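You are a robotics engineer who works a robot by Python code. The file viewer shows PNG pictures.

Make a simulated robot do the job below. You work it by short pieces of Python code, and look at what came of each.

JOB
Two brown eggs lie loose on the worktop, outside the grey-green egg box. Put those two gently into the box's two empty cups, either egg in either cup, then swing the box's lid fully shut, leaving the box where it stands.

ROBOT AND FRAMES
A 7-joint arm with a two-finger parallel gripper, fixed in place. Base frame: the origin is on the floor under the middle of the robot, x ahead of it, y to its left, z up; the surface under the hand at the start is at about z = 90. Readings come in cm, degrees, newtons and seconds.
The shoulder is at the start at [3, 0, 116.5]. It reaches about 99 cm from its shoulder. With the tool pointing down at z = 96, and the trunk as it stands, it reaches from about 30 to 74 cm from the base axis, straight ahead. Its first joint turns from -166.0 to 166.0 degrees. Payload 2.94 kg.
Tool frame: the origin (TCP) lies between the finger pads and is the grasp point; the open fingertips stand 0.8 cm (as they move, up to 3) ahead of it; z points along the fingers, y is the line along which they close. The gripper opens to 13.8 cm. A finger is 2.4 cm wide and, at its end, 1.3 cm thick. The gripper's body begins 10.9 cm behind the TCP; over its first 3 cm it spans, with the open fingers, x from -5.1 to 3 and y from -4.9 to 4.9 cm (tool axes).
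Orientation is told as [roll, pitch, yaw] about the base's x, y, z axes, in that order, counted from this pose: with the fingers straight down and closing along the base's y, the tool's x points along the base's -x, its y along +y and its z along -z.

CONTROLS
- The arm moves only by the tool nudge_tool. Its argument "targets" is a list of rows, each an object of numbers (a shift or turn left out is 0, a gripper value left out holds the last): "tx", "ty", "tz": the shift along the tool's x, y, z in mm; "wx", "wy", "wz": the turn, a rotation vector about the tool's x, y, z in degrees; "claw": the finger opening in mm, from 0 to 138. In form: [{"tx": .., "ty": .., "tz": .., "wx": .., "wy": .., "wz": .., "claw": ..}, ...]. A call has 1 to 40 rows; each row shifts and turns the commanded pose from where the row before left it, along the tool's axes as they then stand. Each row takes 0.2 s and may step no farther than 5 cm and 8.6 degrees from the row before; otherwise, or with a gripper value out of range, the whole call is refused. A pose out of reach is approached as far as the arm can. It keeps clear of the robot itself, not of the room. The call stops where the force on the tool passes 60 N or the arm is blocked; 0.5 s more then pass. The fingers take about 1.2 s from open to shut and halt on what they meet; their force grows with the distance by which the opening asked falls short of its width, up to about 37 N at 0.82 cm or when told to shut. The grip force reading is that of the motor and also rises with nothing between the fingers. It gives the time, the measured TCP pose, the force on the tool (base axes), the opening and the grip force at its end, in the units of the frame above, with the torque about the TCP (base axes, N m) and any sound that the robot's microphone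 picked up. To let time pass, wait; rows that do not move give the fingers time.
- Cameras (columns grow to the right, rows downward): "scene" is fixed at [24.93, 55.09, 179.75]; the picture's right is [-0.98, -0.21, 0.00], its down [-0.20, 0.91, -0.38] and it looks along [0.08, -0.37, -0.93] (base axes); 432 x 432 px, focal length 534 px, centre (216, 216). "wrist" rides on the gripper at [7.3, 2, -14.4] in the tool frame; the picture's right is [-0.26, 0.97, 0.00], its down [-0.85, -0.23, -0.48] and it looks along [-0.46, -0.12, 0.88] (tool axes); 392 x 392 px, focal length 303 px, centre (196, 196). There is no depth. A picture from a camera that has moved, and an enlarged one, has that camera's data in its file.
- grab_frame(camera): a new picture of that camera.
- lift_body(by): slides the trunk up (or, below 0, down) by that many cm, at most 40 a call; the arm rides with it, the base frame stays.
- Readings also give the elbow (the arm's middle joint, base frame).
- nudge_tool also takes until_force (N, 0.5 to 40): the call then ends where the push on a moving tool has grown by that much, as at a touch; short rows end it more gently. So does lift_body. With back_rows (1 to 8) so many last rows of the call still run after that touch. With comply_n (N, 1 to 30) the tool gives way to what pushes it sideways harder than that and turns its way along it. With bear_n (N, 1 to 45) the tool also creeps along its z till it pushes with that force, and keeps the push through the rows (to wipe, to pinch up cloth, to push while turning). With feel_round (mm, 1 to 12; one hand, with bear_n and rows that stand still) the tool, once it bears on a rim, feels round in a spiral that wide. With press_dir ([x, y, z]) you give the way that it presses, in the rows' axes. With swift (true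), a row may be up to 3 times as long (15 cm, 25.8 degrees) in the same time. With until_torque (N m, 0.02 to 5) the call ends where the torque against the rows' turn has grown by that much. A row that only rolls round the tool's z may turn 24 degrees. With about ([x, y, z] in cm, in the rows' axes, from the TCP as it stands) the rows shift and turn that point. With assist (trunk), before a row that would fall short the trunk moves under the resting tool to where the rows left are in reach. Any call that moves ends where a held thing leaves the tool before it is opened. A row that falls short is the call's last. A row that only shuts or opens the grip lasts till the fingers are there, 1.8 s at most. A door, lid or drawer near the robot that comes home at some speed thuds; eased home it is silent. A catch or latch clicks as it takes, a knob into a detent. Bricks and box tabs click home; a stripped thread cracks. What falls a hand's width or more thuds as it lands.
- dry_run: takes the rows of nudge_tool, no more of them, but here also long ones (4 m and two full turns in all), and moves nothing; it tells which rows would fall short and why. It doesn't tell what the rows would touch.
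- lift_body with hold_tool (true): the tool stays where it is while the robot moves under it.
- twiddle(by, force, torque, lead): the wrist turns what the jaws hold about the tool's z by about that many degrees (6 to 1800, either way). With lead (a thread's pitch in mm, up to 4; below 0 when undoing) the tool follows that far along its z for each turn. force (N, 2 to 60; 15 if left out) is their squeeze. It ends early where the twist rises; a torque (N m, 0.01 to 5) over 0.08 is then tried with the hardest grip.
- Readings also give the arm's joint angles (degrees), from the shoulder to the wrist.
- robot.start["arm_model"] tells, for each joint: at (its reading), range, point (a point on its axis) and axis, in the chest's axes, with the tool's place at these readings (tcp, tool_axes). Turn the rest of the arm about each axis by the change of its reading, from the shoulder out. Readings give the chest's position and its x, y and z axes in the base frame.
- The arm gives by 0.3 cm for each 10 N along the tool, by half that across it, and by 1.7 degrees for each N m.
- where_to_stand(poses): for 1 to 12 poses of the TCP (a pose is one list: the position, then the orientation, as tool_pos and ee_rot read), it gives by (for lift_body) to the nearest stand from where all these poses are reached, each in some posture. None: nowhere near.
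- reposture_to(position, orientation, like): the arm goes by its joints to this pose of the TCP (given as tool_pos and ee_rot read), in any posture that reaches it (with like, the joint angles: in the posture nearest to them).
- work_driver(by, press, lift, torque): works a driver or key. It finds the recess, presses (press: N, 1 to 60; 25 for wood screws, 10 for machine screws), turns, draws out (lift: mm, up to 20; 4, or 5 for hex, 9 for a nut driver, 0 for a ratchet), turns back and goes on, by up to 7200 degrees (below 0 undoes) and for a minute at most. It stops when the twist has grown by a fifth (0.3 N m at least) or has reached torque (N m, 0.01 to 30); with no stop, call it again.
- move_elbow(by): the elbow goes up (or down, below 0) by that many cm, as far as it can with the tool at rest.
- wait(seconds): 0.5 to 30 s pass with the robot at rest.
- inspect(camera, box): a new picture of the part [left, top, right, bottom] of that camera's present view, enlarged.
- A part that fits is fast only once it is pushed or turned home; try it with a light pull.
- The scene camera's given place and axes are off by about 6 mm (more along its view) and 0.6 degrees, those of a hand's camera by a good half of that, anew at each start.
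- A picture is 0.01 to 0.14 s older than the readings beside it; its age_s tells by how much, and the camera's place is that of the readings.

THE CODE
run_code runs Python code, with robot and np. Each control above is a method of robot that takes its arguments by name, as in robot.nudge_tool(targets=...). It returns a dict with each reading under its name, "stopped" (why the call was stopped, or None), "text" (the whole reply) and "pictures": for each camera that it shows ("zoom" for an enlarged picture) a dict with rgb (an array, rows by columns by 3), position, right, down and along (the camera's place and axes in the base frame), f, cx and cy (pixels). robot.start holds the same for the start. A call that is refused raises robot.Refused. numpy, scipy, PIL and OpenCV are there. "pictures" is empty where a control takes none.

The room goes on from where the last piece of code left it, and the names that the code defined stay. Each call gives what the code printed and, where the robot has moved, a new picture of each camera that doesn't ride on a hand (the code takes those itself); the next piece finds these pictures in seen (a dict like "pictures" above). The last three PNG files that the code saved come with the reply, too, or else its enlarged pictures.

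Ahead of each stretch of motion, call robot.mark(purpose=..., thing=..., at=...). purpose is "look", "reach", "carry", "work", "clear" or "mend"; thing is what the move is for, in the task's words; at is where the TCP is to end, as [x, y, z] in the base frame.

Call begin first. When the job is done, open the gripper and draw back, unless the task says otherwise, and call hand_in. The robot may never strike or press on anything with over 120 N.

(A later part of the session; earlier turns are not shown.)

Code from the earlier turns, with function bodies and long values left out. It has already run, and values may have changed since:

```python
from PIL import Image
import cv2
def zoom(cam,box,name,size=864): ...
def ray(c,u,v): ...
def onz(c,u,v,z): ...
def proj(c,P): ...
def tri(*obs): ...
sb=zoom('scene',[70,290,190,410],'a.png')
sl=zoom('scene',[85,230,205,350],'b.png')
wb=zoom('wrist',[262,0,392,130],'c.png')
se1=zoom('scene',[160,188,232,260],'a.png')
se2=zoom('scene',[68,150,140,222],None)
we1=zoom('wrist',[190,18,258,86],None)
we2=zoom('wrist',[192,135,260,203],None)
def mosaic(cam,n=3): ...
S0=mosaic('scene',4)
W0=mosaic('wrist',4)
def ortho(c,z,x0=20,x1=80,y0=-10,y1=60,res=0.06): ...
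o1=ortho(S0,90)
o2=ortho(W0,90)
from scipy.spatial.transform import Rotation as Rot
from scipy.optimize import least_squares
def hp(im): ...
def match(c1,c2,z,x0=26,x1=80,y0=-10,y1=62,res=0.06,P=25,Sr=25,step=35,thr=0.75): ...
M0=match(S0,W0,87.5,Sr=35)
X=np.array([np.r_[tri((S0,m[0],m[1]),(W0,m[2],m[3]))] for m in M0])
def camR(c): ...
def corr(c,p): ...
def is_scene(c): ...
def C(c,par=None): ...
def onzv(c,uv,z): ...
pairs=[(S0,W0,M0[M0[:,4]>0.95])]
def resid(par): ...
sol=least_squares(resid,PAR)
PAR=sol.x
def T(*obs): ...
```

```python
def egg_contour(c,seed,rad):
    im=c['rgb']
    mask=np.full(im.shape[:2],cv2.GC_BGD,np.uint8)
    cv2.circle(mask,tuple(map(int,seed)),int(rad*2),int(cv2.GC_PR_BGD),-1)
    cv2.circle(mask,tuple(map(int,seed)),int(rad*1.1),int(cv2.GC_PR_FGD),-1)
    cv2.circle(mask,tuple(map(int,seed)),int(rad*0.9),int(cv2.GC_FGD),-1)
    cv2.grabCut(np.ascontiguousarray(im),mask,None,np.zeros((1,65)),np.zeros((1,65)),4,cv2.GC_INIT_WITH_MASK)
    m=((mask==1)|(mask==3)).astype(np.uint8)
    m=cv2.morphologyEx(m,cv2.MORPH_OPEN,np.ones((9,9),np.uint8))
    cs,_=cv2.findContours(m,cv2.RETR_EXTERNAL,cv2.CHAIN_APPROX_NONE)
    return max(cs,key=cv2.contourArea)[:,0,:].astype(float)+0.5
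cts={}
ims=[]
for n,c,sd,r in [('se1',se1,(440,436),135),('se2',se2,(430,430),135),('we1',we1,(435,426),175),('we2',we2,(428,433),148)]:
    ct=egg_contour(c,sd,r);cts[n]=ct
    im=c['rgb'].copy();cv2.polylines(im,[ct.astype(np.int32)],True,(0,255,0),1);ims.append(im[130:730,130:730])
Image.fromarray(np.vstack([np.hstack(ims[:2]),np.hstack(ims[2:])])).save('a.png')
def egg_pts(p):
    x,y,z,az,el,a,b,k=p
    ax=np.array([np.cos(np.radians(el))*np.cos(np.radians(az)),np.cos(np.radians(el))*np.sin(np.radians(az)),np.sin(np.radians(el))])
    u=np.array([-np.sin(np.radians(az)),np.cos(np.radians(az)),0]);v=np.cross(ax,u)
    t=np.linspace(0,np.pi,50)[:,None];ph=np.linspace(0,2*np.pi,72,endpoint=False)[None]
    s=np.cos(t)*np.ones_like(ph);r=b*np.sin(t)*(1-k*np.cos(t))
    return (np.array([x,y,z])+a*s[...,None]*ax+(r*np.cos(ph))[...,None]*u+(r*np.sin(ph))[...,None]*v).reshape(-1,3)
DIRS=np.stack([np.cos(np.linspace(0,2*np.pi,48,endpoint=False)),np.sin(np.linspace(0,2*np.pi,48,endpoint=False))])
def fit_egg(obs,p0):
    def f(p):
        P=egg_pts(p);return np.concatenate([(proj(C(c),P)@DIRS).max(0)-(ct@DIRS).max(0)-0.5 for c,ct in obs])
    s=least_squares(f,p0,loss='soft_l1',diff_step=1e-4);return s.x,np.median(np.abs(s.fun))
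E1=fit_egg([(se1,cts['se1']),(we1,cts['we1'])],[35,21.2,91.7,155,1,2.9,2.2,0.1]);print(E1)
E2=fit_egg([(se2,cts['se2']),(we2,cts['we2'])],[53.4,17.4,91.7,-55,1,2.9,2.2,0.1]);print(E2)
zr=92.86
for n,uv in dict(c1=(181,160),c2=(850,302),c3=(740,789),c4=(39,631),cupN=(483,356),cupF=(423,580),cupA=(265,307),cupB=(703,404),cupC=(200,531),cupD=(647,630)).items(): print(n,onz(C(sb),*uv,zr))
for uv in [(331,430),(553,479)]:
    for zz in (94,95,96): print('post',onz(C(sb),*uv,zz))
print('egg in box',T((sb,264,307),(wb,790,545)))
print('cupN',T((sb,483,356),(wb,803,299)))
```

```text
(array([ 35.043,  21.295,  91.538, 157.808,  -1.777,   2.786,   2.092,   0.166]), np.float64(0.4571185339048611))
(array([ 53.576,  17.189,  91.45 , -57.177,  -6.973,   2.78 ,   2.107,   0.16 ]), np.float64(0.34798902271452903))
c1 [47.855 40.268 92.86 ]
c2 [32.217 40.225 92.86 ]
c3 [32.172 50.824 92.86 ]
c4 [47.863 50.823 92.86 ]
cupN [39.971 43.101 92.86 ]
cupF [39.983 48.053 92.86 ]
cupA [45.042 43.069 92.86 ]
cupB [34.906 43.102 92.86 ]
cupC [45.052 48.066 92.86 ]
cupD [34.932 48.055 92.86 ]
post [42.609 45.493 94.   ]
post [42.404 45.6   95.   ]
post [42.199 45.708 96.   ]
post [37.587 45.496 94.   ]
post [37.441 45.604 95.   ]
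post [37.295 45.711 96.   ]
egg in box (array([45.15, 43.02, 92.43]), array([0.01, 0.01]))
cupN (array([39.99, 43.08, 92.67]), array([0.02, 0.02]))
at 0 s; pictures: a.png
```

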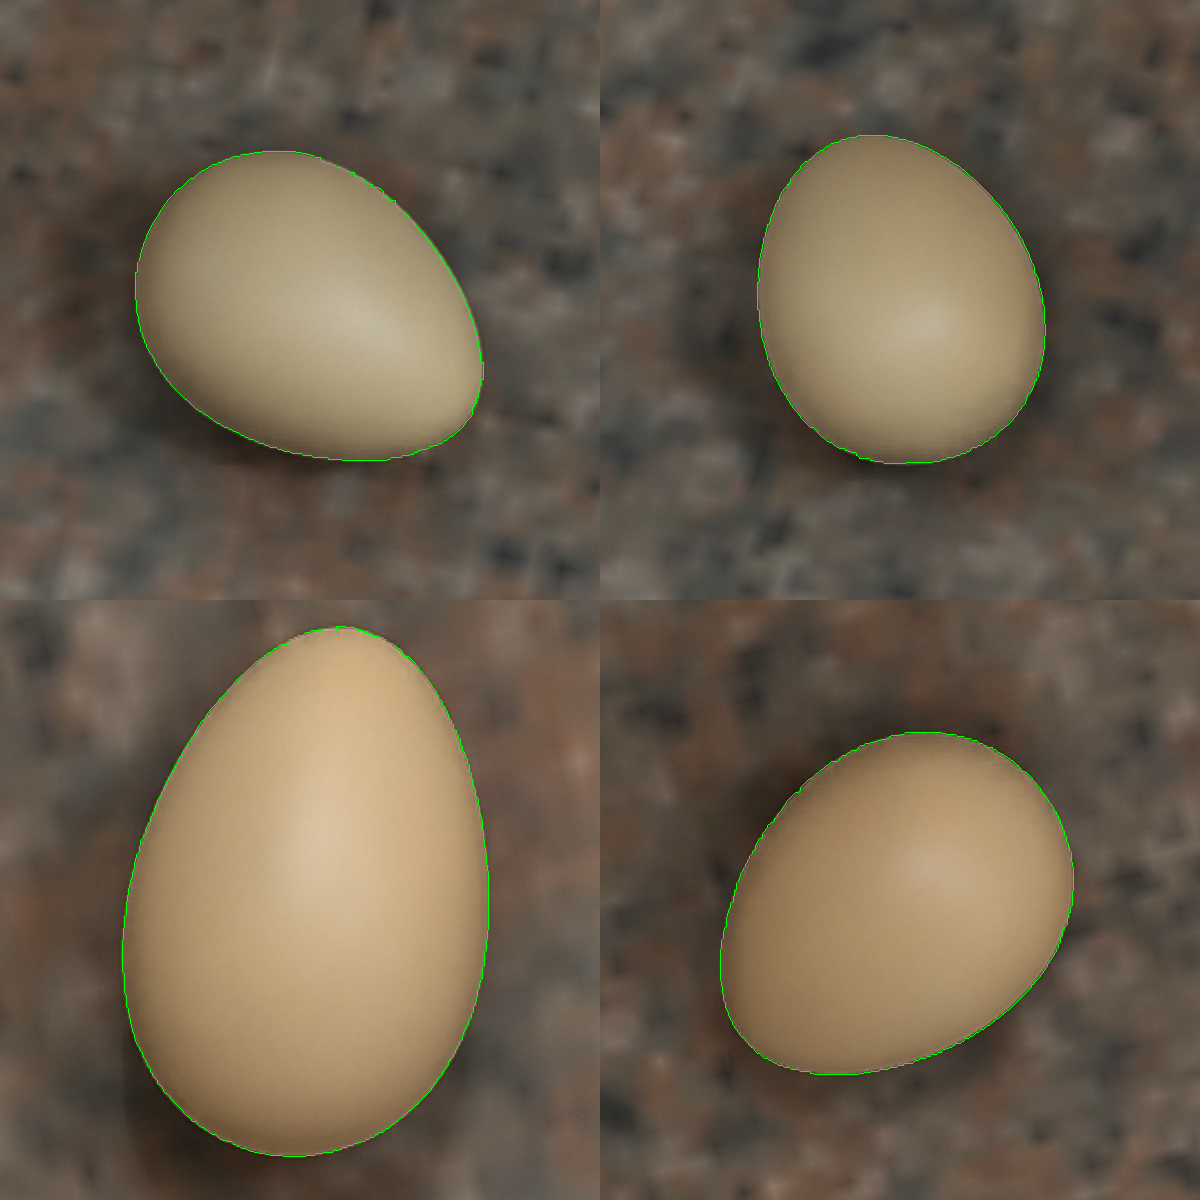

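```python
R0=np.diag([-1.,1,-1])
def Rof(rpy): return Rot.from_euler('xyz',rpy,degrees=True).as_matrix()@R0
def rpy_of(R): return Rot.from_matrix(R@R0.T).as_euler('xyz',degrees=True)
def toolcam(c,pos,rpy):
    R=Rof(rpy);c=C(c);d=dict(c)
    d['position']=R.T@(c['position']-pos)
    for k in('right','down','along'): d[k]=R.T@c[k]
    return d
def ony(c,u,v,y):
    p,d=ray(c,u,v);return p+d*(y-p[1])/d[1]
tc=toolcam(W0,robot.start['tool_pos'],robot.start['ee_rot'])
print(tc['position'])
for uv in [(297,795),(369,931),(188,932),(279,1078),(165,970),(260,1113)]: print(ony(tc,*uv,-6.89))
for uv in [(1303,548),(1313,712),(1432,640),(1436,828)]: print(ony(tc,*uv,6.89))
def Rgrasp(az,alpha):
    a=np.radians(az);al=np.radians(alpha)
    h=np.array([np.cos(a),np.sin(a),0]);up=np.array([0,0,1.])
    z=h*np.cos(al)-up*np.sin(al);x=h*np.sin(al)+up*np.cos(al)
    return np.stack([x,np.cross(z,x),z],1)
for n,p,R in [('e1 45',[37,20.4,93],Rgrasp(158,45)),('e1 33',[37,20.4,93],Rgrasp(158,33)),('e2',[52.5,19,93],Rgrasp(-57,50)),('cupN',[39,43,95.5],Rof([0,-30,0])),('cupF',[39,48,95.5],Rof([0,-30,0])),('cupFroll',[39,48.6,96],Rof([-17,-25,0])),('cupNroll',[39,42.5,96],Rof([17,-25,0]))]:
    print(n,rpy_of(R),robot.where_to_stand(poses=[list(map(float,list(p)+list(rpy_of(R))))])['text'])
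f1=zoom('scene',[110,80,180,150],'a.png')
f2=zoom('wrist',[0,185,110,295],'b.png')
f3=zoom('wrist',[302,120,392,210],'c.png')
```

```text
[  7.279   2.114 -14.179]
[ 0.966 -6.89   0.994]
[-1.499 -6.89   1.008]
[ 1.053 -6.89  -2.485]
[-1.302 -6.89  -2.458]
[ 0.997 -6.89  -3.144]
[-1.299 -6.89  -3.081]
[ 1.391  6.89  -0.031]
[-0.866  6.89   0.006]
[ 1.546  6.89  -3.363]
[-0.584  6.89  -3.386]
e1 45 [  0.  45. -22.] by: 0.0
e1 33 [  0.  57. -22.] by: 0.0
e2 [  0.  40. 123.] by: 0.0
cupN [  0. -30.   0.] by: 0.0
cupF [  0. -30.   0.] by: 0.0
cupFroll [-17. -25.  -0.] by: 0.0
cupNroll [ 17. -25.   0.] by: 0.0
at 0 s; pictures: scene, a.png, b.png, c.png
```

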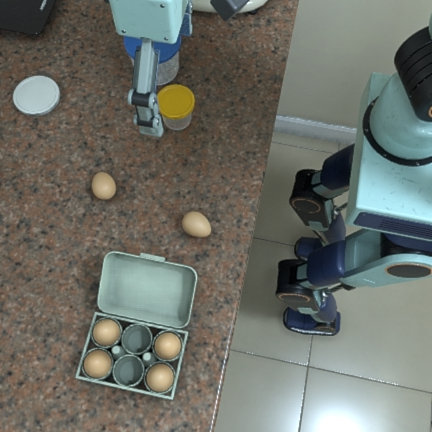

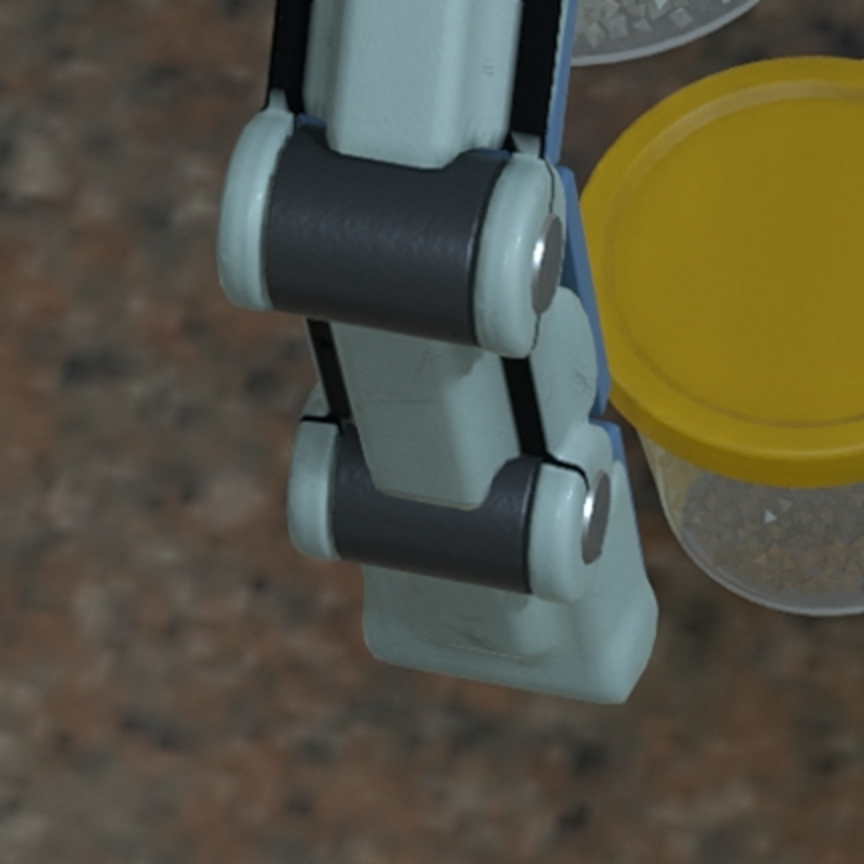

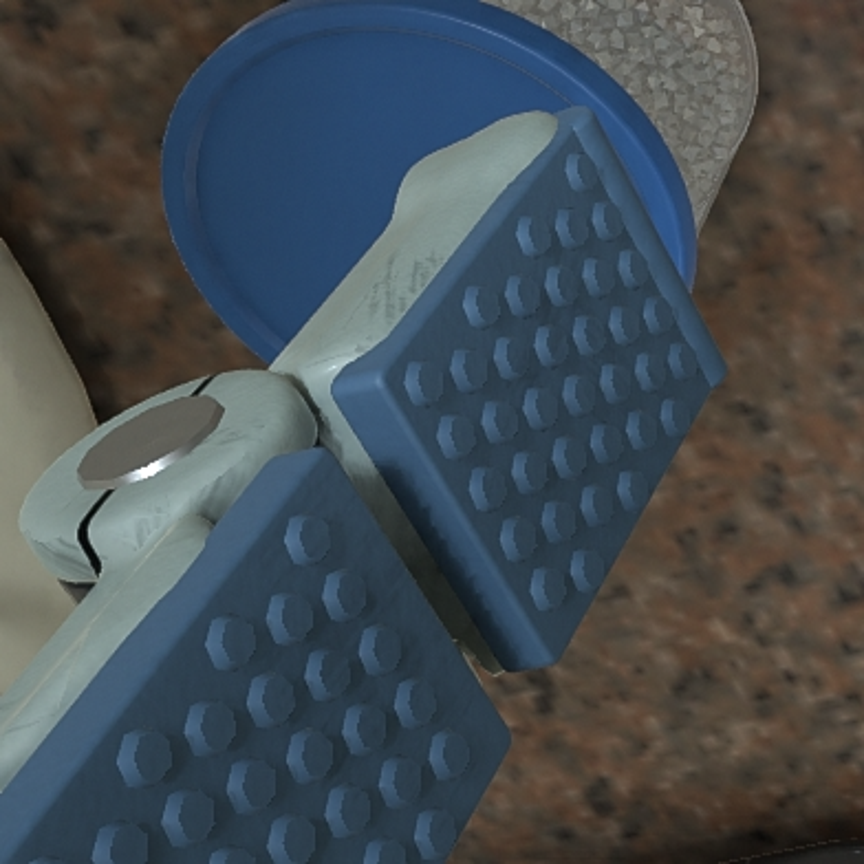

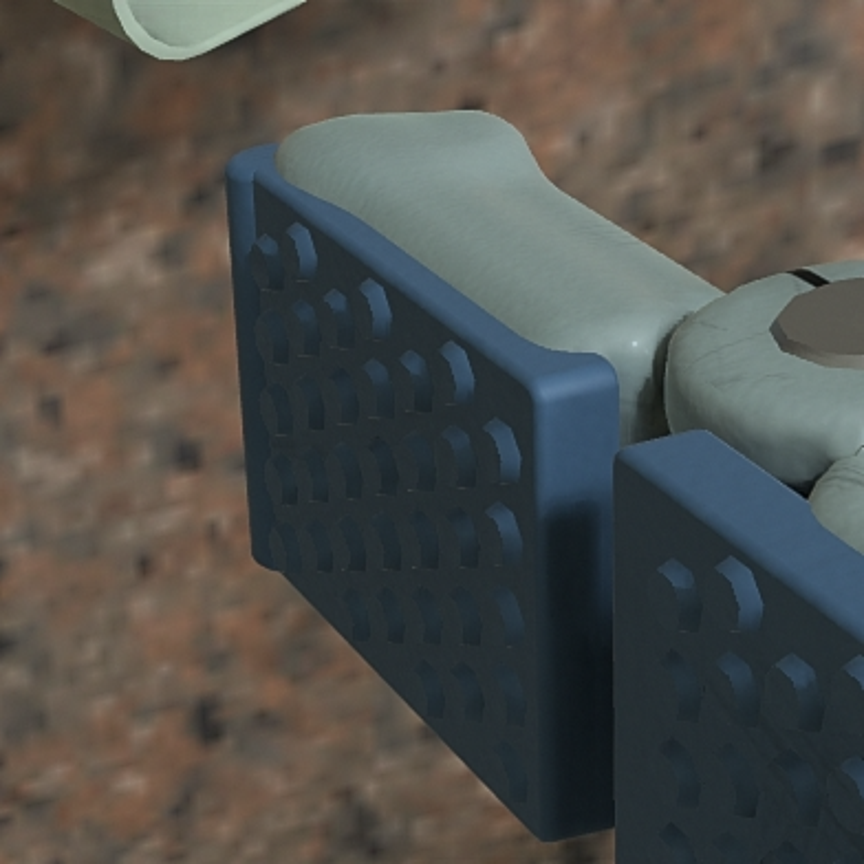

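```python
sym=[(f2,(583,110),f3,(232,160),robot.start),(f2,(722,378),f3,(254,558),robot.start),(f2,(381,380),f3,(538,398),robot.start),(f2,(553,663),f3,(543,840),robot.start)]
def sympt(s,par):
    a,ua,b,ub,st=s
    R=Rof(st['ee_rot']);pos=np.array(st['tool_pos'])
    p1,d1=ray(C(a,par),*ua);p2,d2=ray(C(b,par),*ub)
    m=np.array([1,-1,1.])
    p1=R.T@(p1-pos)*m;d1=R.T@d1*m;p2=R.T@(p2-pos);d2=R.T@d2
    n=np.cross(d1,d2);n/=np.linalg.norm(n)
    t=np.linalg.lstsq(np.stack([d1,-d2],1),p2-p1,rcond=None)[0]
    return (p1+t[0]*d1+p2+t[1]*d2)/2,(p2-p1)@n
for s_ in sym: print(sympt(s_,PAR),sympt(s_,np.zeros(13)))
ca=egg_contour(sb,(264,307),85);cb=egg_contour(wb,(795,545),85)
im=wb['rgb'].copy()
for el,col in((90,(0,255,0)),(-90,(255,0,0))):
    P=egg_pts([45.06,43.08,92.6,0,el,2.79,2.1,0.163])
    h=cv2.convexHull(proj(C(wb),P).astype(np.float32));cv2.polylines(im,[h.astype(np.int32)],True,col,1)
Image.fromarray(im[400:700,600:]).resize((792,900)).save('a.png')
im=sb['rgb'].copy()
for el,col in((90,(0,255,0)),(-90,(255,0,0))):
  for xy in [(45.06,43.08),(34.92,43.08),(45.06,48.06),(34.92,48.06)]:
    P=egg_pts([*xy,92.6,0,el,2.79,2.1,0.163])
    h=cv2.convexHull(proj(C(sb),P).astype(np.float32));cv2.polylines(im,[h.astype(np.int32)],True,col,1)
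Image.fromarray(im).save('b.png')
```

```text
(array([0.372, 7.741, 2.416]), np.float64(0.025439674816489306)) (array([0.428, 7.7  , 2.29 ]), np.float64(-0.03374214615783405))
(array([-2.225,  7.675,  2.289]), np.float64(0.0631820106706786)) (array([-2.125,  7.608,  2.111]), np.float64(-0.005528281149234415))
(array([ 0.277,  7.887, -1.107]), np.float64(-0.001159260924368742)) (array([ 0.395,  7.765, -1.347]), np.float64(-0.06838808744470928))
(array([-2.27 ,  7.873, -1.122]), np.float64(0.02017950657571418)) (array([-2.078,  7.723, -1.407]), np.float64(-0.05688800057778766))
at 0 s; pictures: a.png, b.png
```

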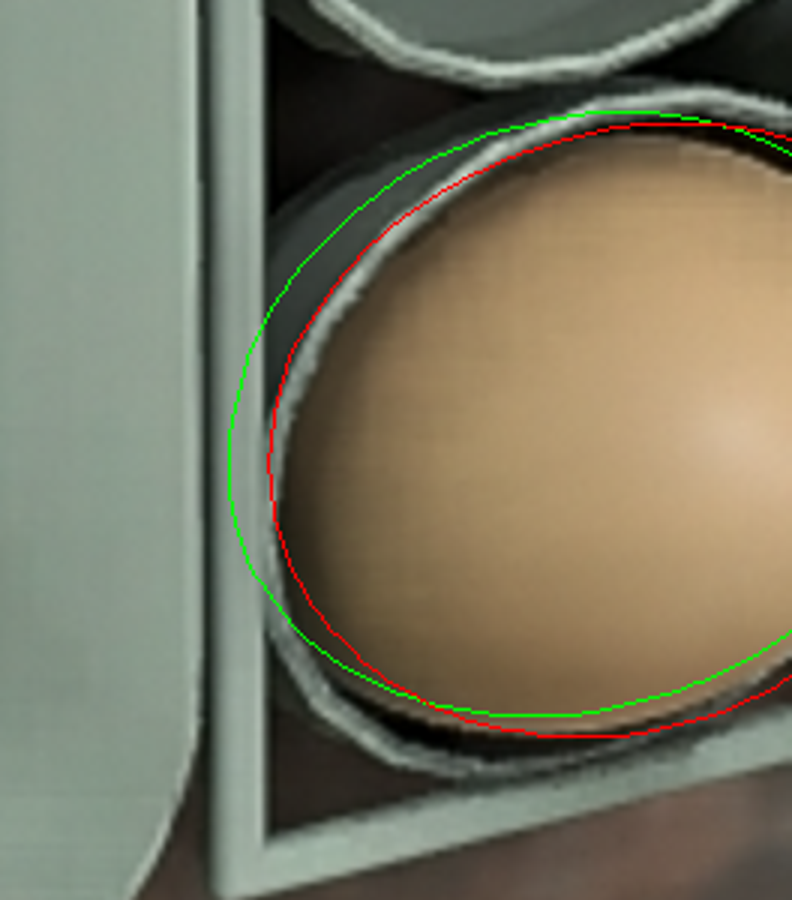

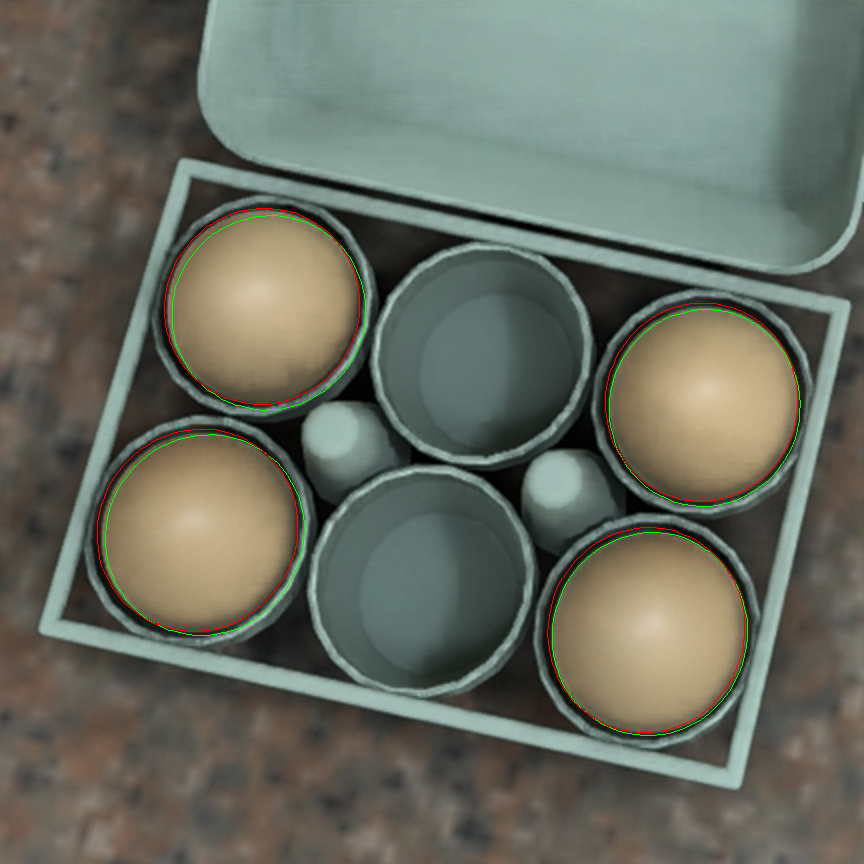

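```python
from scipy.optimize import minimize
# local frame: origin at centre of the target cup's rim, neighbour cup at +y (cup N)
def egg_sdf(P,c,ax,a=2.79,b=2.1,k=0.163):
    q=P-c;s=q@ax;r=np.linalg.norm(q-s[:,None]*ax,axis=1)
    t=np.linspace(0,np.pi,90);es=a*np.cos(t);er=b*np.sin(t)*(1-k*np.cos(t))
    n=np.stack([np.cos(t),np.sin(t)]);h=(np.stack([es,er],1)@n).max(0)
    return (np.stack([s,r],1)@n-h).max(1)
def post_sdf(P,xy,top=1.95):
    r=np.hypot(P[:,0]-xy[0],P[:,1]-xy[1]);dz=P[:,2]-top
    dr=r-(0.62-0.125*np.minimum(dz,0))
    return np.where((dr>0)&(dz>0),np.hypot(dr,dz),np.maximum(dr,dz))
def finger_pts(ex,ez,w=2.12,op=0.2):
    xs=np.linspace(-1.2,1.2,9)-(1.2-ex);ys=np.linspace(w,w+1.3+op,6);zs=ez-np.linspace(0,3.5,15)
    G=np.array([(x,s*y,z) for i,x in enumerate(xs) for j,y in enumerate(ys) for k,z in enumerate(zs) for s in(1,-1) if i in(0,8) or j==5 or k==0])
    return G
dn=np.array([0,0,-1.])
def clear(v,F,beta,second):
    R=Rof(v[3:]);P=v[:3]+F@R.T
    ax=R@np.array([np.sin(np.radians(beta)),0,np.cos(np.radians(beta))])
    rr=np.hypot(P[:,0],P[:,1]-4.97)
    rim=np.where(P[:,1]<0,np.hypot(np.maximum(P[:,2]-0.15,0),np.maximum(-3.3-P[:,1],0))+np.minimum(P[:,2]-0.15,0),P[:,2]).min()
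    o=[rim,post_sdf(P,(2.53,2.48)).min(),post_sdf(P,(-2.53,2.48)).min(),egg_sdf(P,np.array([-5.07,0,-.15]),dn).min(),egg_sdf(P,np.array([-5.07,4.97,-.15]),dn).min()]
    if second:o.append(egg_sdf(P,np.array([0,4.97,-.15]),dn).min())
    ph=np.linspace(0,2*np.pi,24,endpoint=False)
    W=np.concatenate([np.stack([(2.28+0.145*h)*np.cos(ph),(2.28+0.145*h)*np.sin(ph),h+0*ph],1) for h in(0,-.5,-1,-1.5)])
    return np.array(o),egg_sdf(W,v[:3]+0.42*ax,ax).min(),np.degrees(np.arccos(-ax[2]))
for second in(0,1):
  for beta in(25,33,43):
    for ex in (0.7,1.2):
        F=finger_pts(ex,0.5)
        def con(v):
            o,c,t=clear(v,F,beta,second);return np.r_[o-0.15,c-0.08,((22 if second else 15)-t)/20]
        r=minimize(lambda u:u[2],[0,0,2,0.2*second,-beta/20+.3,0],constraints=dict(type='ineq',fun=lambda u:con(np.r_[u[:3],u[3:]*20])),method='SLSQP',options=dict(maxiter=60,eps=1e-3))
        v=np.r_[r.x[:3],r.x[3:]*20];print(second,beta,ex,v,'drop %.2f'%(v[2]-0.27),clear(v,F,beta,second))
```

```text
0 25 0.7 [ -0.01   -0.081   0.859  -1.522 -10.07    4.738] drop 0.59 (array([0.15 , 0.184, 0.766, 2.515, 2.214]), np.float64(0.08632456251846765), np.float64(15.000184715489246))
0 25 1.2 [  0.088  -0.136   0.947  -1.524 -10.07    9.256] drop 0.68 (array([0.15 , 0.766, 0.151, 1.937, 1.705]), np.float64(0.11049699903731902), np.float64(15.000001684551796))
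0 33 0.7 [ -0.049  -0.028   0.937  -1.575 -18.067   2.587] drop 0.67 (array([0.15 , 0.15 , 0.657, 2.51 , 2.184]), np.float64(0.08024652261429654), np.float64(15.000022450425904))
0 33 1.2 [  0.016   0.004   1.092  -1.576 -18.067  -0.339] drop 0.82 (array([0.15 , 0.438, 0.379, 2.236, 1.954]), np.float64(0.1702295068833224), np.float64(15.000185270450428))
0 43 0.7 [ -0.028  -0.06    1.015  -1.698 -28.062   1.344] drop 0.74 (array([0.15 , 0.152, 0.474, 2.355, 2.047]), np.float64(0.10263055731750859), np.float64(15.000451834862508))
0 43 1.2 [  0.073   0.012   1.25   -1.697 -28.062  -1.476] drop 0.98 (array([0.15 , 0.372, 0.295, 2.054, 1.864]), np.float64(0.2517172165259103), np.float64(15.000442717251572))
1 25 0.7 [  886.311  -180.525  -195.948  -594.347  -860.627 -1343.433] drop -196.22 (array([-20.545, 874.288, 879.245, 924.765, 925.739, 920.876]), np.float64(920.6662754013718), np.float64(47.4327485338814))
1 25 1.2 [ 0.232 -0.502  1.508 12.536 -6.559  8.302] drop 1.24 (array([0.15 , 0.87 , 0.42 , 2.071, 2.168, 0.15 ]), np.float64(0.07999993284951357), np.float64(21.99999982288874))
1 33 0.7 [  0.111  -0.456   1.496   9.244 -29.092  14.95 ] drop 1.23 (array([0.15 , 0.946, 0.15 , 1.947, 2.106, 0.15 ]), np.float64(0.07999995052945419), np.float64(8.826471758256346))
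1 33 1.2 [  0.254  -0.5     1.561  11.009 -13.424   9.97 ] drop 1.29 (array([0.15 , 0.948, 0.289, 2.022, 2.085, 0.15 ]), np.float64(0.07999941700512592), np.float64(22.00000423429493))
1 43 0.7 [ 2.848e+08 -1.281e+09 -1.281e+09 -2.267e+10  6.019e+09  2.532e+10] drop -1280796705.13 (array([-2.932e+04,  1.152e+09,  1.152e+09,  1.833e+09,  1.833e+09,  1.833e+09]), np.float64(1833518967.7286682), np.float64(110.86638377533617))
1 43 1.2 [  0.321  -0.492   1.62    9.308 -22.404  11.565] drop 1.35 (array([0.15 , 0.992, 0.15 , 1.936, 2.083, 0.15 ]), np.float64(0.07999875089896546), np.float64(21.99999946947075))
at 0 s; pictures: none, as the robot has not moved
```

```python
from scipy.interpolate import BSpline
from scipy.spatial.transform import Slerp
ST=robot.start
CMD=[np.array(ST['tool_pos'],float),Rof(ST['ee_rot'])]
def rows_from(poses,claws=None,start=None):
    p,R=start or CMD;rows=[]
    for i,(q,Q) in enumerate(poses):
        t=R.T@(q-p)*10;w=Rot.from_matrix(R.T@Q).as_rotvec(degrees=True)
        r=dict(zip(('tx','ty','tz','wx','wy','wz'),map(float,np.r_[t,w])))
        if claws is not None and claws[i] is not None: r['claw']=float(claws[i])
        rows.append(r);p,R=q,Q
    return rows
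def bez(ctrl,u):
    P=np.array(ctrl,float)
    while len(P)>1:P=P[:-1]*(1-u)+P[1:]*u
    return P[0]
def ease(u,a=0.3):
    u=np.clip(u,0,1);vm=1/(1-a)
    return vm*u*u/(2*a) if u<a else (1-vm*(1-u)**2/(2*a) if u>1-a else vm*(u-a/2))
def path(ctrl,R1,n,rot=(0,1),start=None):
    p,R=start or CMD
    sl_=Slerp([0,1],Rot.from_matrix([R,R1]))
    return [(bez([p]+list(ctrl),ease(i/n)),sl_(ease((i/n-rot[0])/(rot[1]-rot[0]))).as_matrix()) for i in range(1,n+1)]
def go(poses,claws=None,**kw):
    global ST,CMD
    ST=robot.nudge_tool(targets=rows_from(poses,claws),**kw)
    CMD=[np.array(poses[-1][0]),poses[-1][1]] if not ST['stopped'] else [np.array(ST['tool_pos'],float),Rof(ST['ee_rot'])]
    print(ST['text']);print('stopped',ST['stopped'],'cmd',poses[-1][0],rpy_of(poses[-1][1]))
def dry(poses,start=None):
    rows=rows_from(poses,start=start)
    print('max step',max(np.linalg.norm([r[k] for k in('tx','ty','tz')]) for r in rows),max(np.linalg.norm([r[k] for k in('wx','wy','wz')]) for r in rows))
    print(robot.dry_run(targets=rows)['text'])
def egg_axis(p): 
    az,el=np.radians(p[3:5]);return np.array([np.cos(el)*np.cos(az),np.cos(el)*np.sin(az),np.sin(el)])
def widest(p): return np.array(p[:3])-0.43*egg_axis(p)
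Rg1=Rgrasp(E1[0][3],38)
g1=widest(E1[0])-Rg1@np.array([0.25,0,2.35])
pre1=g1-3*Rg1[:,2]+[0,0,4]
pp=path([CMD[0]+[4,0,-8],pre1+[3,-1,8],pre1],Rg1,14,rot=(0,0.95))
print(g1,pre1);dry(pp+[(g1,Rg1),(g1+[0,0,12],Rg1),(np.array([39,48,104.]),Rof([0,-27,0])),(np.array([39,48,96.]),Rof([0,-27,0]))])
dry(pp)
```

```text
[37.298 20.375 92.802] [39.487 19.482 98.649]
max step 276.8900266029895 81.56409324284216
every row is in reach
max step 31.02279102323446 6.0380346239765865
every row is in reach
at 0 s; pictures: scene
```

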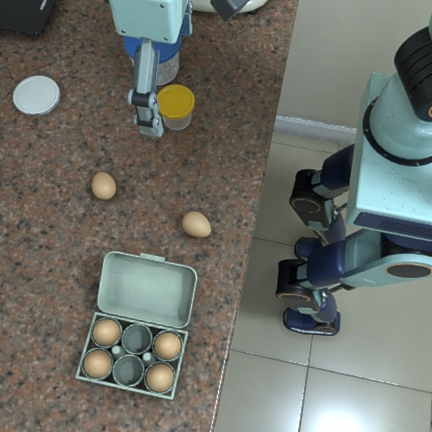

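```python
robot.mark(purpose='reach',thing='near brown egg',at=[float(v) for v in g1])
go(pp,[138+(56-138)*min(1,(i+1)/11) for i in range(14)])
st1=ST
S1=mosaic('scene',4);W1=mosaic('wrist',3)
Image.fromarray(W1['rgb']).save('a.png');Image.fromarray(S1['rgb'][100:1300,:1100]).save('b.png')
```

```text
time_s: 3.1
tool_pos: [39.68, 19.28, 98.62]
ee_rot: [0.2, 51.9, -21.8]
wrist_force: [-0.4, -0.2, 0.2]
wrist_torque: [0.0, 0.0, 0.04]
grip_width: 5.61
gripper_force: 0.1
joint angles: [-11.5, 50.2, -0.3, 83.2, 25.8, 93.2, 23.3]
elbow: [32.42, 6.07, 137.15]
joints allow a turn about the tool's z of: [170.0, -260.0]
trunk travel left (down, up): [-38.6, 6.8]
chest position: [-0.01, -0.05, 116.51]
chest axes: [[1.0, 0.0, 0.0001], [0.0, 1.0, 0.0], [-0.0001, 0.0, 1.0]]
stopped None cmd [39.487 19.482 98.649] [ -0.     52.    -22.192]
at 3 s; pictures: scene, a.png, b.png
```

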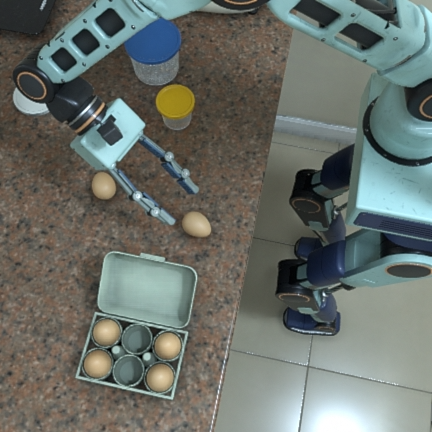

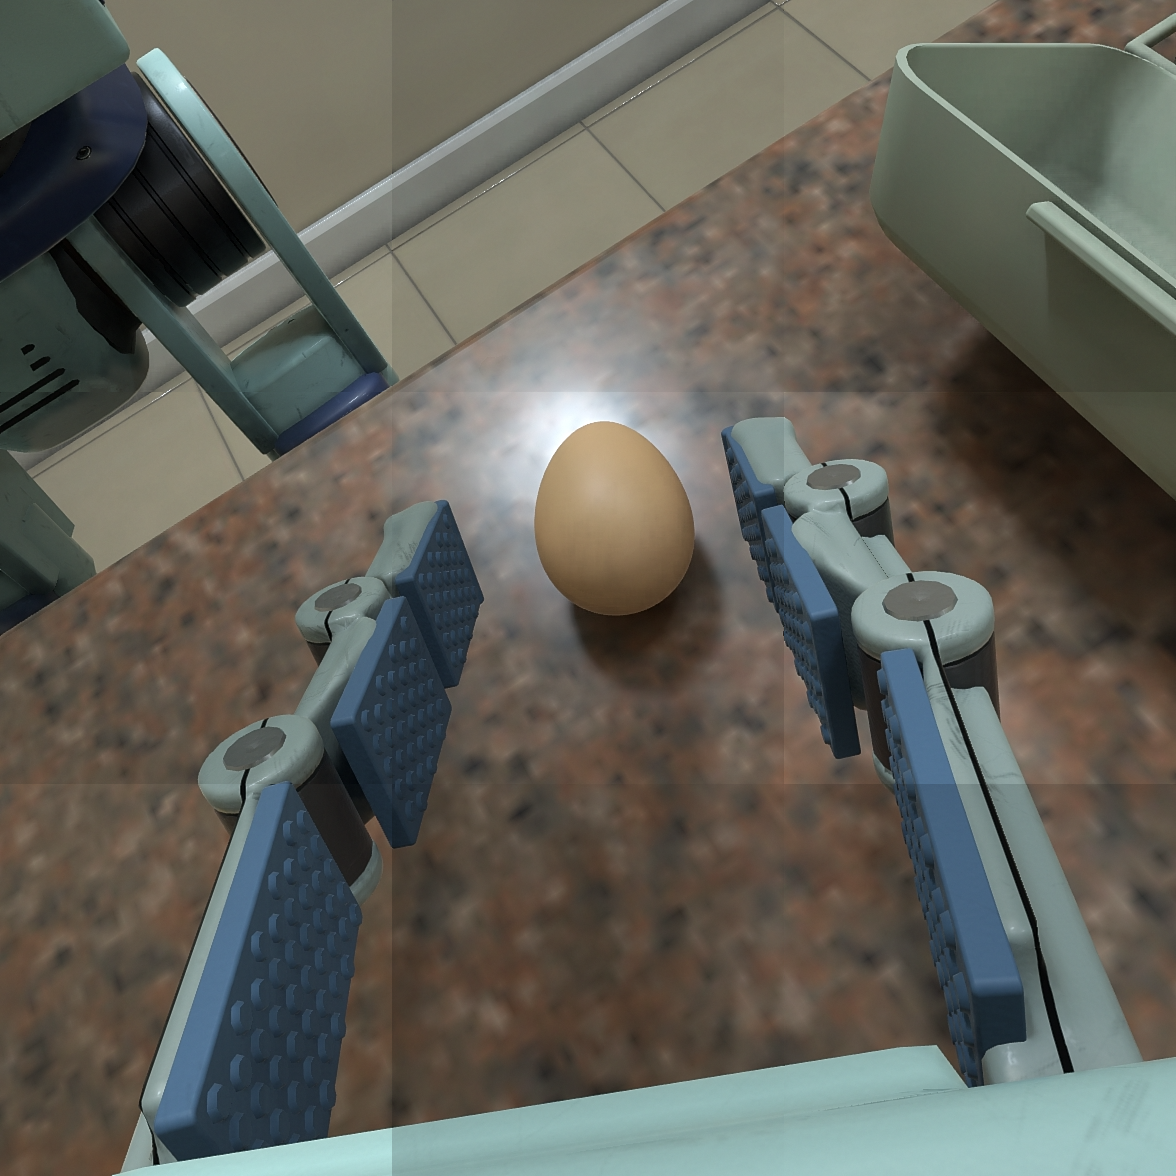

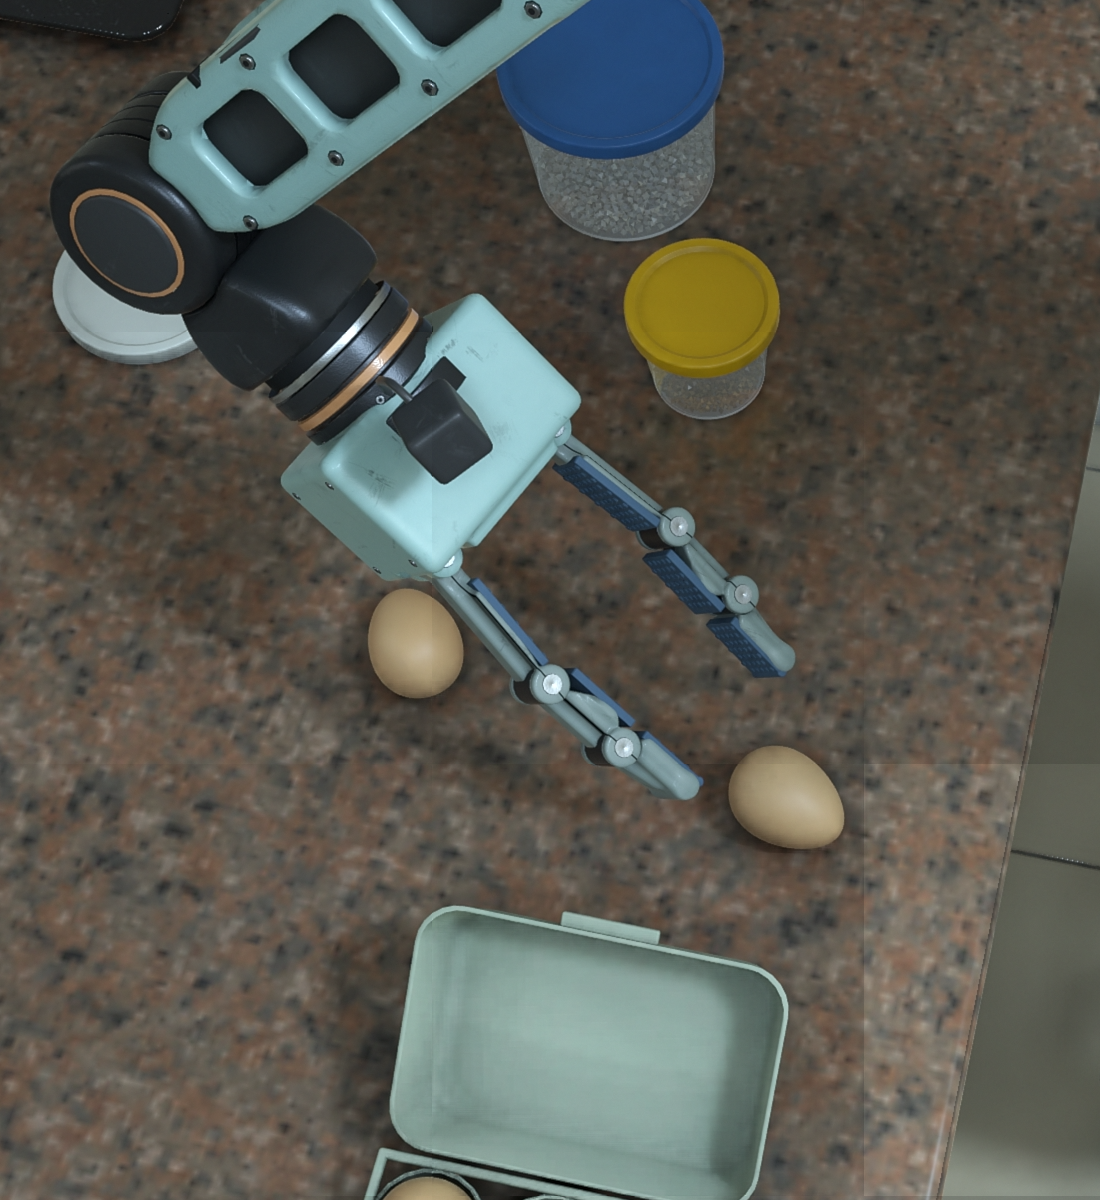

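```python
sf1=zoom('scene',[122,146,206,230],'a.png',1008)
wf1=zoom('wrist',[62,150,172,280],None,770)
wf1=zoom('wrist',[55,152,175,272],'b.png',960)
wf2=zoom('wrist',[225,120,345,240],'c.png',960)
print(W1['position'],np.array(ST['tool_pos'])+Rof(ST['ee_rot'])@[7.3,2,-14.4], W0['position'],np.array(robot.start['tool_pos'])+Rof(robot.start['ee_rot'])@[7.3,2,-14.4])
```

```text
[ 46.59  18.5  113.21] [ 46.748  18.553 113.254] [ 31.48  18.12 141.  ] [ 31.444  18.128 141.146]
at 3 s; pictures: a.png, b.png, c.png
```

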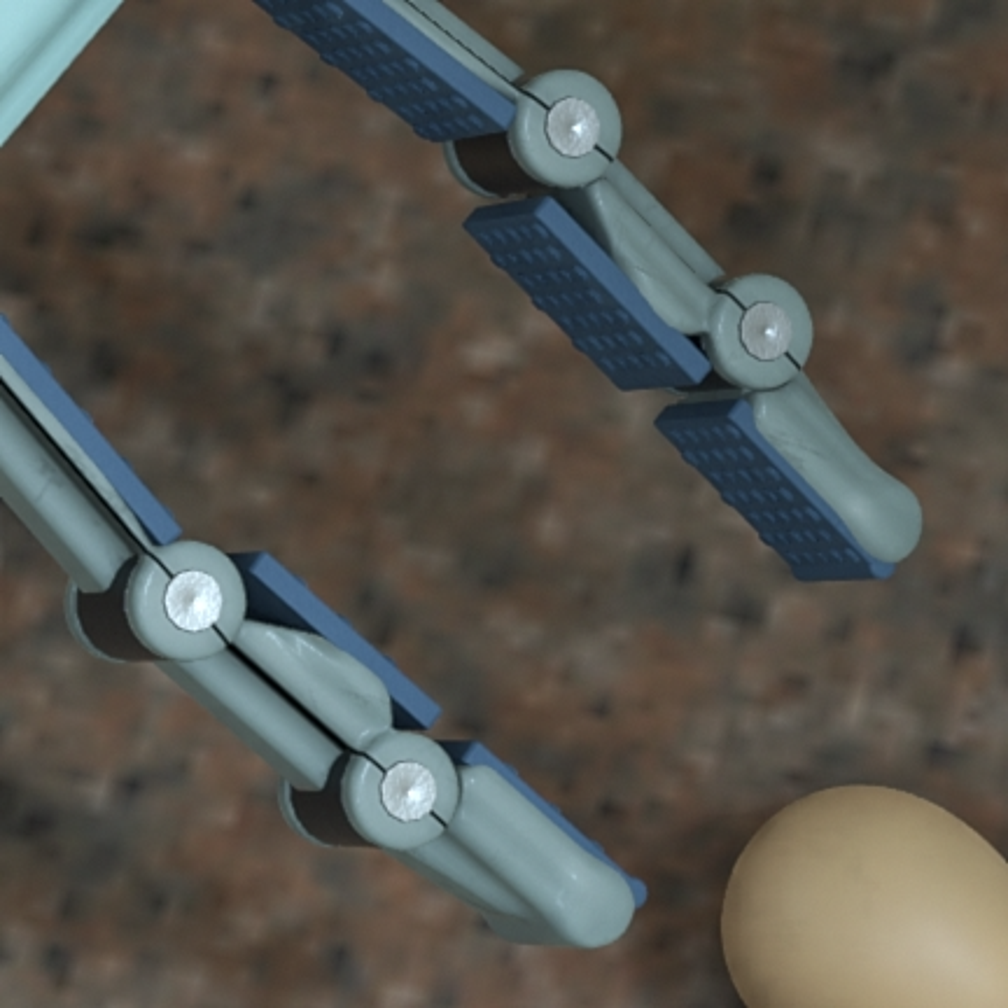

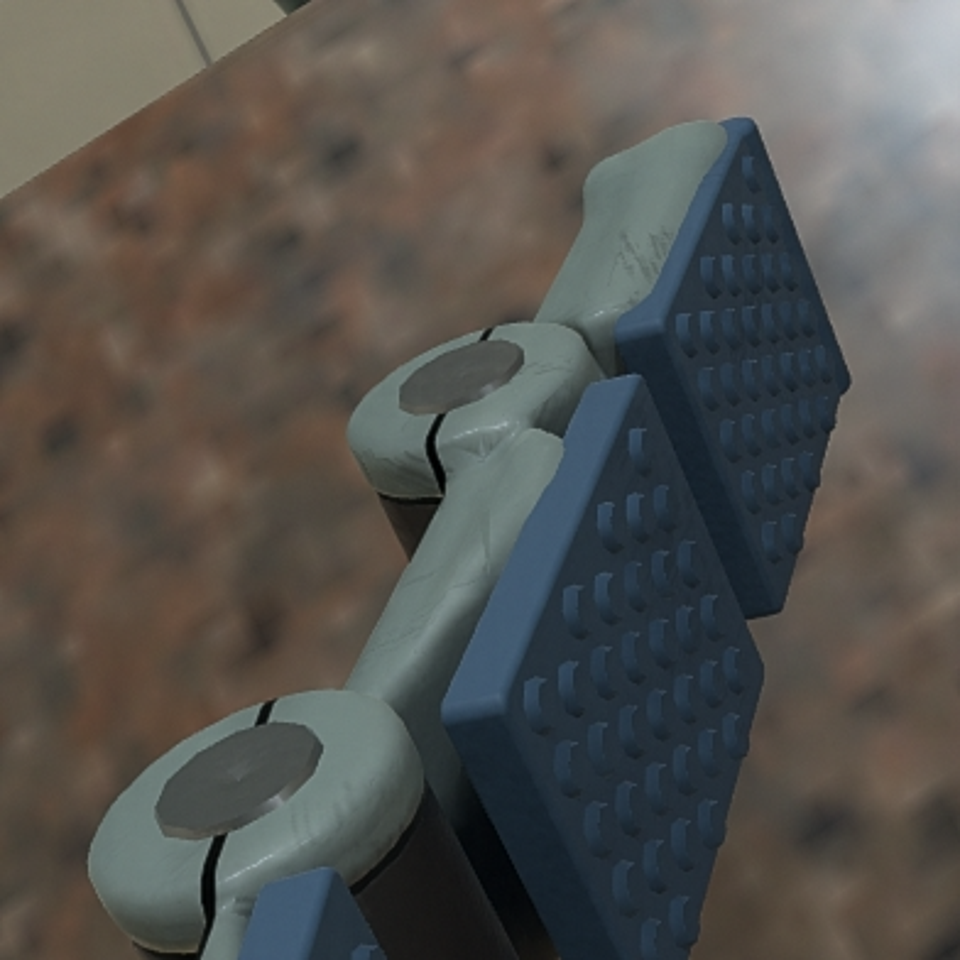

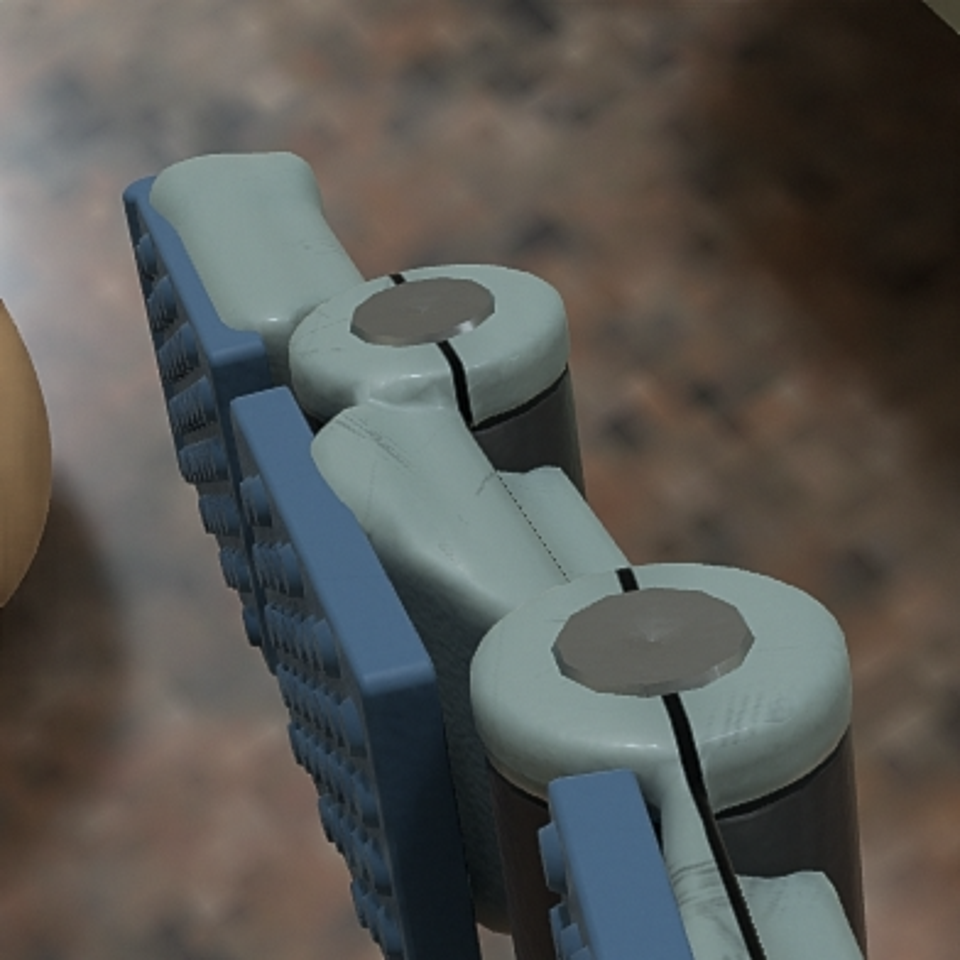

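```python
MP=np.array([7.3,2,-14.35]);MR=Rot.from_matrix([Rof(s_['ee_rot']).T@camR(c) for s_,c in((robot.start,W0),(st1,W1))]).mean().as_matrix()
print(MR.T)
views=[(robot.start,W0),(st1,W1)]
M1=match(C(S0),C(W1),PAR[12],x0=24,x1=56,y0=0,y1=42,thr=0.85,step=25);print(len(M1),np.median(M1[:,7:],0))
pairs.append((S0,W1,M1[M1[:,4]>0.9]))
# gripper points (mirror pairs): list of (view, [(cam,uv,side)...])
GP=[(1,[(sf1,(574,127),-1),(sf1,(193,600),1),(wf1,(238,775),-1),(wf2,(653,637),1)]),
    (1,[(sf1,(767,330),-1),(sf1,(409,791),1),(wf1,(461,374),-1),(wf2,(423,309),1)]),
    (1,[(sf1,(884,577),-1),(sf1,(646,890),1),(wf1,(750,120),-1),(wf2,(125,192),1)]),
    (1,[(sf1,(728,414),-1),(sf1,(478,742),1),(wf1,(661,331),-1),(wf2,(214,358),1)]),
    (1,[(sf1,(797,579),-1),(wf1,(849,382),-1)]),
    (1,[(sf1,(656,423),-1),(wf1,(781,611),-1)])]
WP=[[(sb,(181,160)),(wb,(674,699))],[(sl,(402,167)),(wb,(293,602))],[(sl,(576,199)),(wb,(273,394))],[(sb,(850,302)),(W1,(1128,42))]]
def vidx(c):
    d=[np.linalg.norm(np.array(c['position'])-v[1]['position']) for v in views]
    assert min(d)<0.02,d
    return int(np.argmin(d))
def toolpose(i,par=None):
    par=PAR if par is None else par
    e=par[13+6*i:19+6*i];s_=views[i][0]
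    return np.array(s_['tool_pos'])+e[:3],Rot.from_rotvec(np.radians(e[3:])).as_matrix()@Rof(s_['ee_rot'])
def mount(par): return MP+MR@par[6:9],MR@Rot.from_rotvec(np.radians(par[9:12])).as_matrix()
def C(c,par=None):
    par=PAR if par is None else par
    if is_scene(c): return corr(c,par[:6])
    p,R=toolpose(vidx(c),par);mp,mr=mount(par)
    d=dict(c);d['position']=p+R@mp;d['right'],d['down'],d['along']=(R@mr).T
    return d
def TC(c):
    mp,mr=mount(PAR);d=dict(c);d['position']=mp;d['right'],d['down'],d['along']=mr.T;return d
def lines_fit(L):
    A=sum(np.eye(3)-np.outer(d,d) for p,d in L);b=sum((np.eye(3)-np.outer(d,d))@p for p,d in L)
    X=np.linalg.solve(A,b);return X,np.concatenate([np.cross(X-p,d) for p,d in L])
def gp_fit(g,par):
    pos,R=toolpose(g[0],par);L=[]
    for c,uv,sd in g[1]:
        p,d=ray(C(c,par),*uv);m=np.array([1,sd,1.]);L.append((R.T@(p-pos)*m,R.T@d*m))
    return lines_fit(L)
def resid(par):
    r=[par[:3]/np.array([.35,.35,.6]),par[3:6]/0.35,par[6:9]/np.array([.2,.2,.3]),par[9:12]/0.2,[(par[12]-90)/0.7]]
    for i,(s_,c) in enumerate(views):
        e=par[13+6*i:19+6*i];p,R=toolpose(i,par)
        r+=[e[:3]/0.08,e[3:]/0.13,(p+R@MP-c['position'])/0.1,Rot.from_matrix(R@MR@camR(c).T).as_rotvec(degrees=True)/0.13]
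    for g in GP: r.append(gp_fit(g,par)[1]/0.025)
    for w in WP: r.append(lines_fit([ray(C(c,par),*uv) for c,uv in w])[1]/0.04)
    for a,b,M in pairs:
        e=(onzv(C(a,par),M[:,:2],par[12])-onzv(C(b,par),M[:,2:4],par[12]))[:,:2]/0.03
        r.append((e/np.sqrt(np.sqrt(1+4*e**2))).ravel())
    return np.concatenate(r)
def solve():
    global PAR
    PAR=np.r_[PAR,np.zeros(13+6*len(views)-len(PAR))]
    sol=least_squares(resid,PAR);PAR=sol.x
    print(PAR[:13],'\nsd',np.sqrt(np.diag(np.linalg.inv(sol.jac.T@sol.jac)))[:13],'\n',PAR[13:].reshape(-1,6),'cost',sol.cost)
solve()
for g in GP: X,r=gp_fit(g,PAR);print(X,np.abs(r).max())
for w in WP: print(T(*[(c,*uv) for c,uv in w]))
we1b=zoom('wrist',[160,128,250,218],None);cts['we1b']=egg_contour(we1b,(430,440),250)
E1=fit_egg([(se1,cts['se1']),(we1,cts['we1']),(we1b,cts['we1b'])],E1[0]);print(E1)
E2=fit_egg([(se2,cts['se2']),(we2,cts['we2'])],E2[0]);print(E2)
im=we1b['rgb'].copy();cv2.polylines(im,[cv2.convexHull(proj(C(we1b),egg_pts(E1[0])).astype(np.float32)).astype(np.int32)],True,(0,255,0),1);Image.fromarray(im).save('a.png')
```

```text
[[-0.261  0.965 -0.   ]
 [-0.85  -0.23  -0.474]
 [-0.458 -0.124  0.88 ]]
53 [-0.123 -0.236]
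[ 0.073 -0.678  0.379  0.474  0.413  0.25  -0.081 -0.105  0.14  -0.186 -0.301 -0.118 89.783] 
sd [0.134 0.085 0.323 0.036 0.065 0.086 0.039 0.123 0.116 0.078 0.067 0.079 0.149] 
 [[ 0.008 -0.037 -0.028 -0.032 -0.014  0.001]
 [-0.041  0.023 -0.017 -0.025 -0.013  0.015]] cost 43.117476527640925
[ 1.267  4.294 -4.75 ] 0.015906778142241507
[ 1.26   4.197 -0.733] 0.011909869838045317
[1.08  2.865 2.958] 0.019566856015858503
[ 1.071  2.983 -0.341] 0.020389239755018274
[-1.236  2.81   2.848] 0.010520554660747194
[-1.252  2.982 -0.293] 0.010392750821850427
(array([47.75, 39.85, 93.09]), array([0.01, 0.01]))
(array([41.97, 30.08, 98.37]), array([0.01, 0.01]))
(array([37.98, 30.04, 98.5 ]), array([0.01, 0.01]))
(array([32.21, 39.87, 93.22]), array([0.02, 0.02]))
(array([ 34.979,  21.013,  91.79 , 157.666,  -1.64 ,   2.771,   2.074,   0.17 ]), np.float64(0.4871917349981061))
(array([ 53.399,  16.883,  91.706, -57.309,  -6.947,   2.764,   2.095,   0.16 ]), np.float64(0.3383874643656952))
at 3 s; pictures: a.png
```

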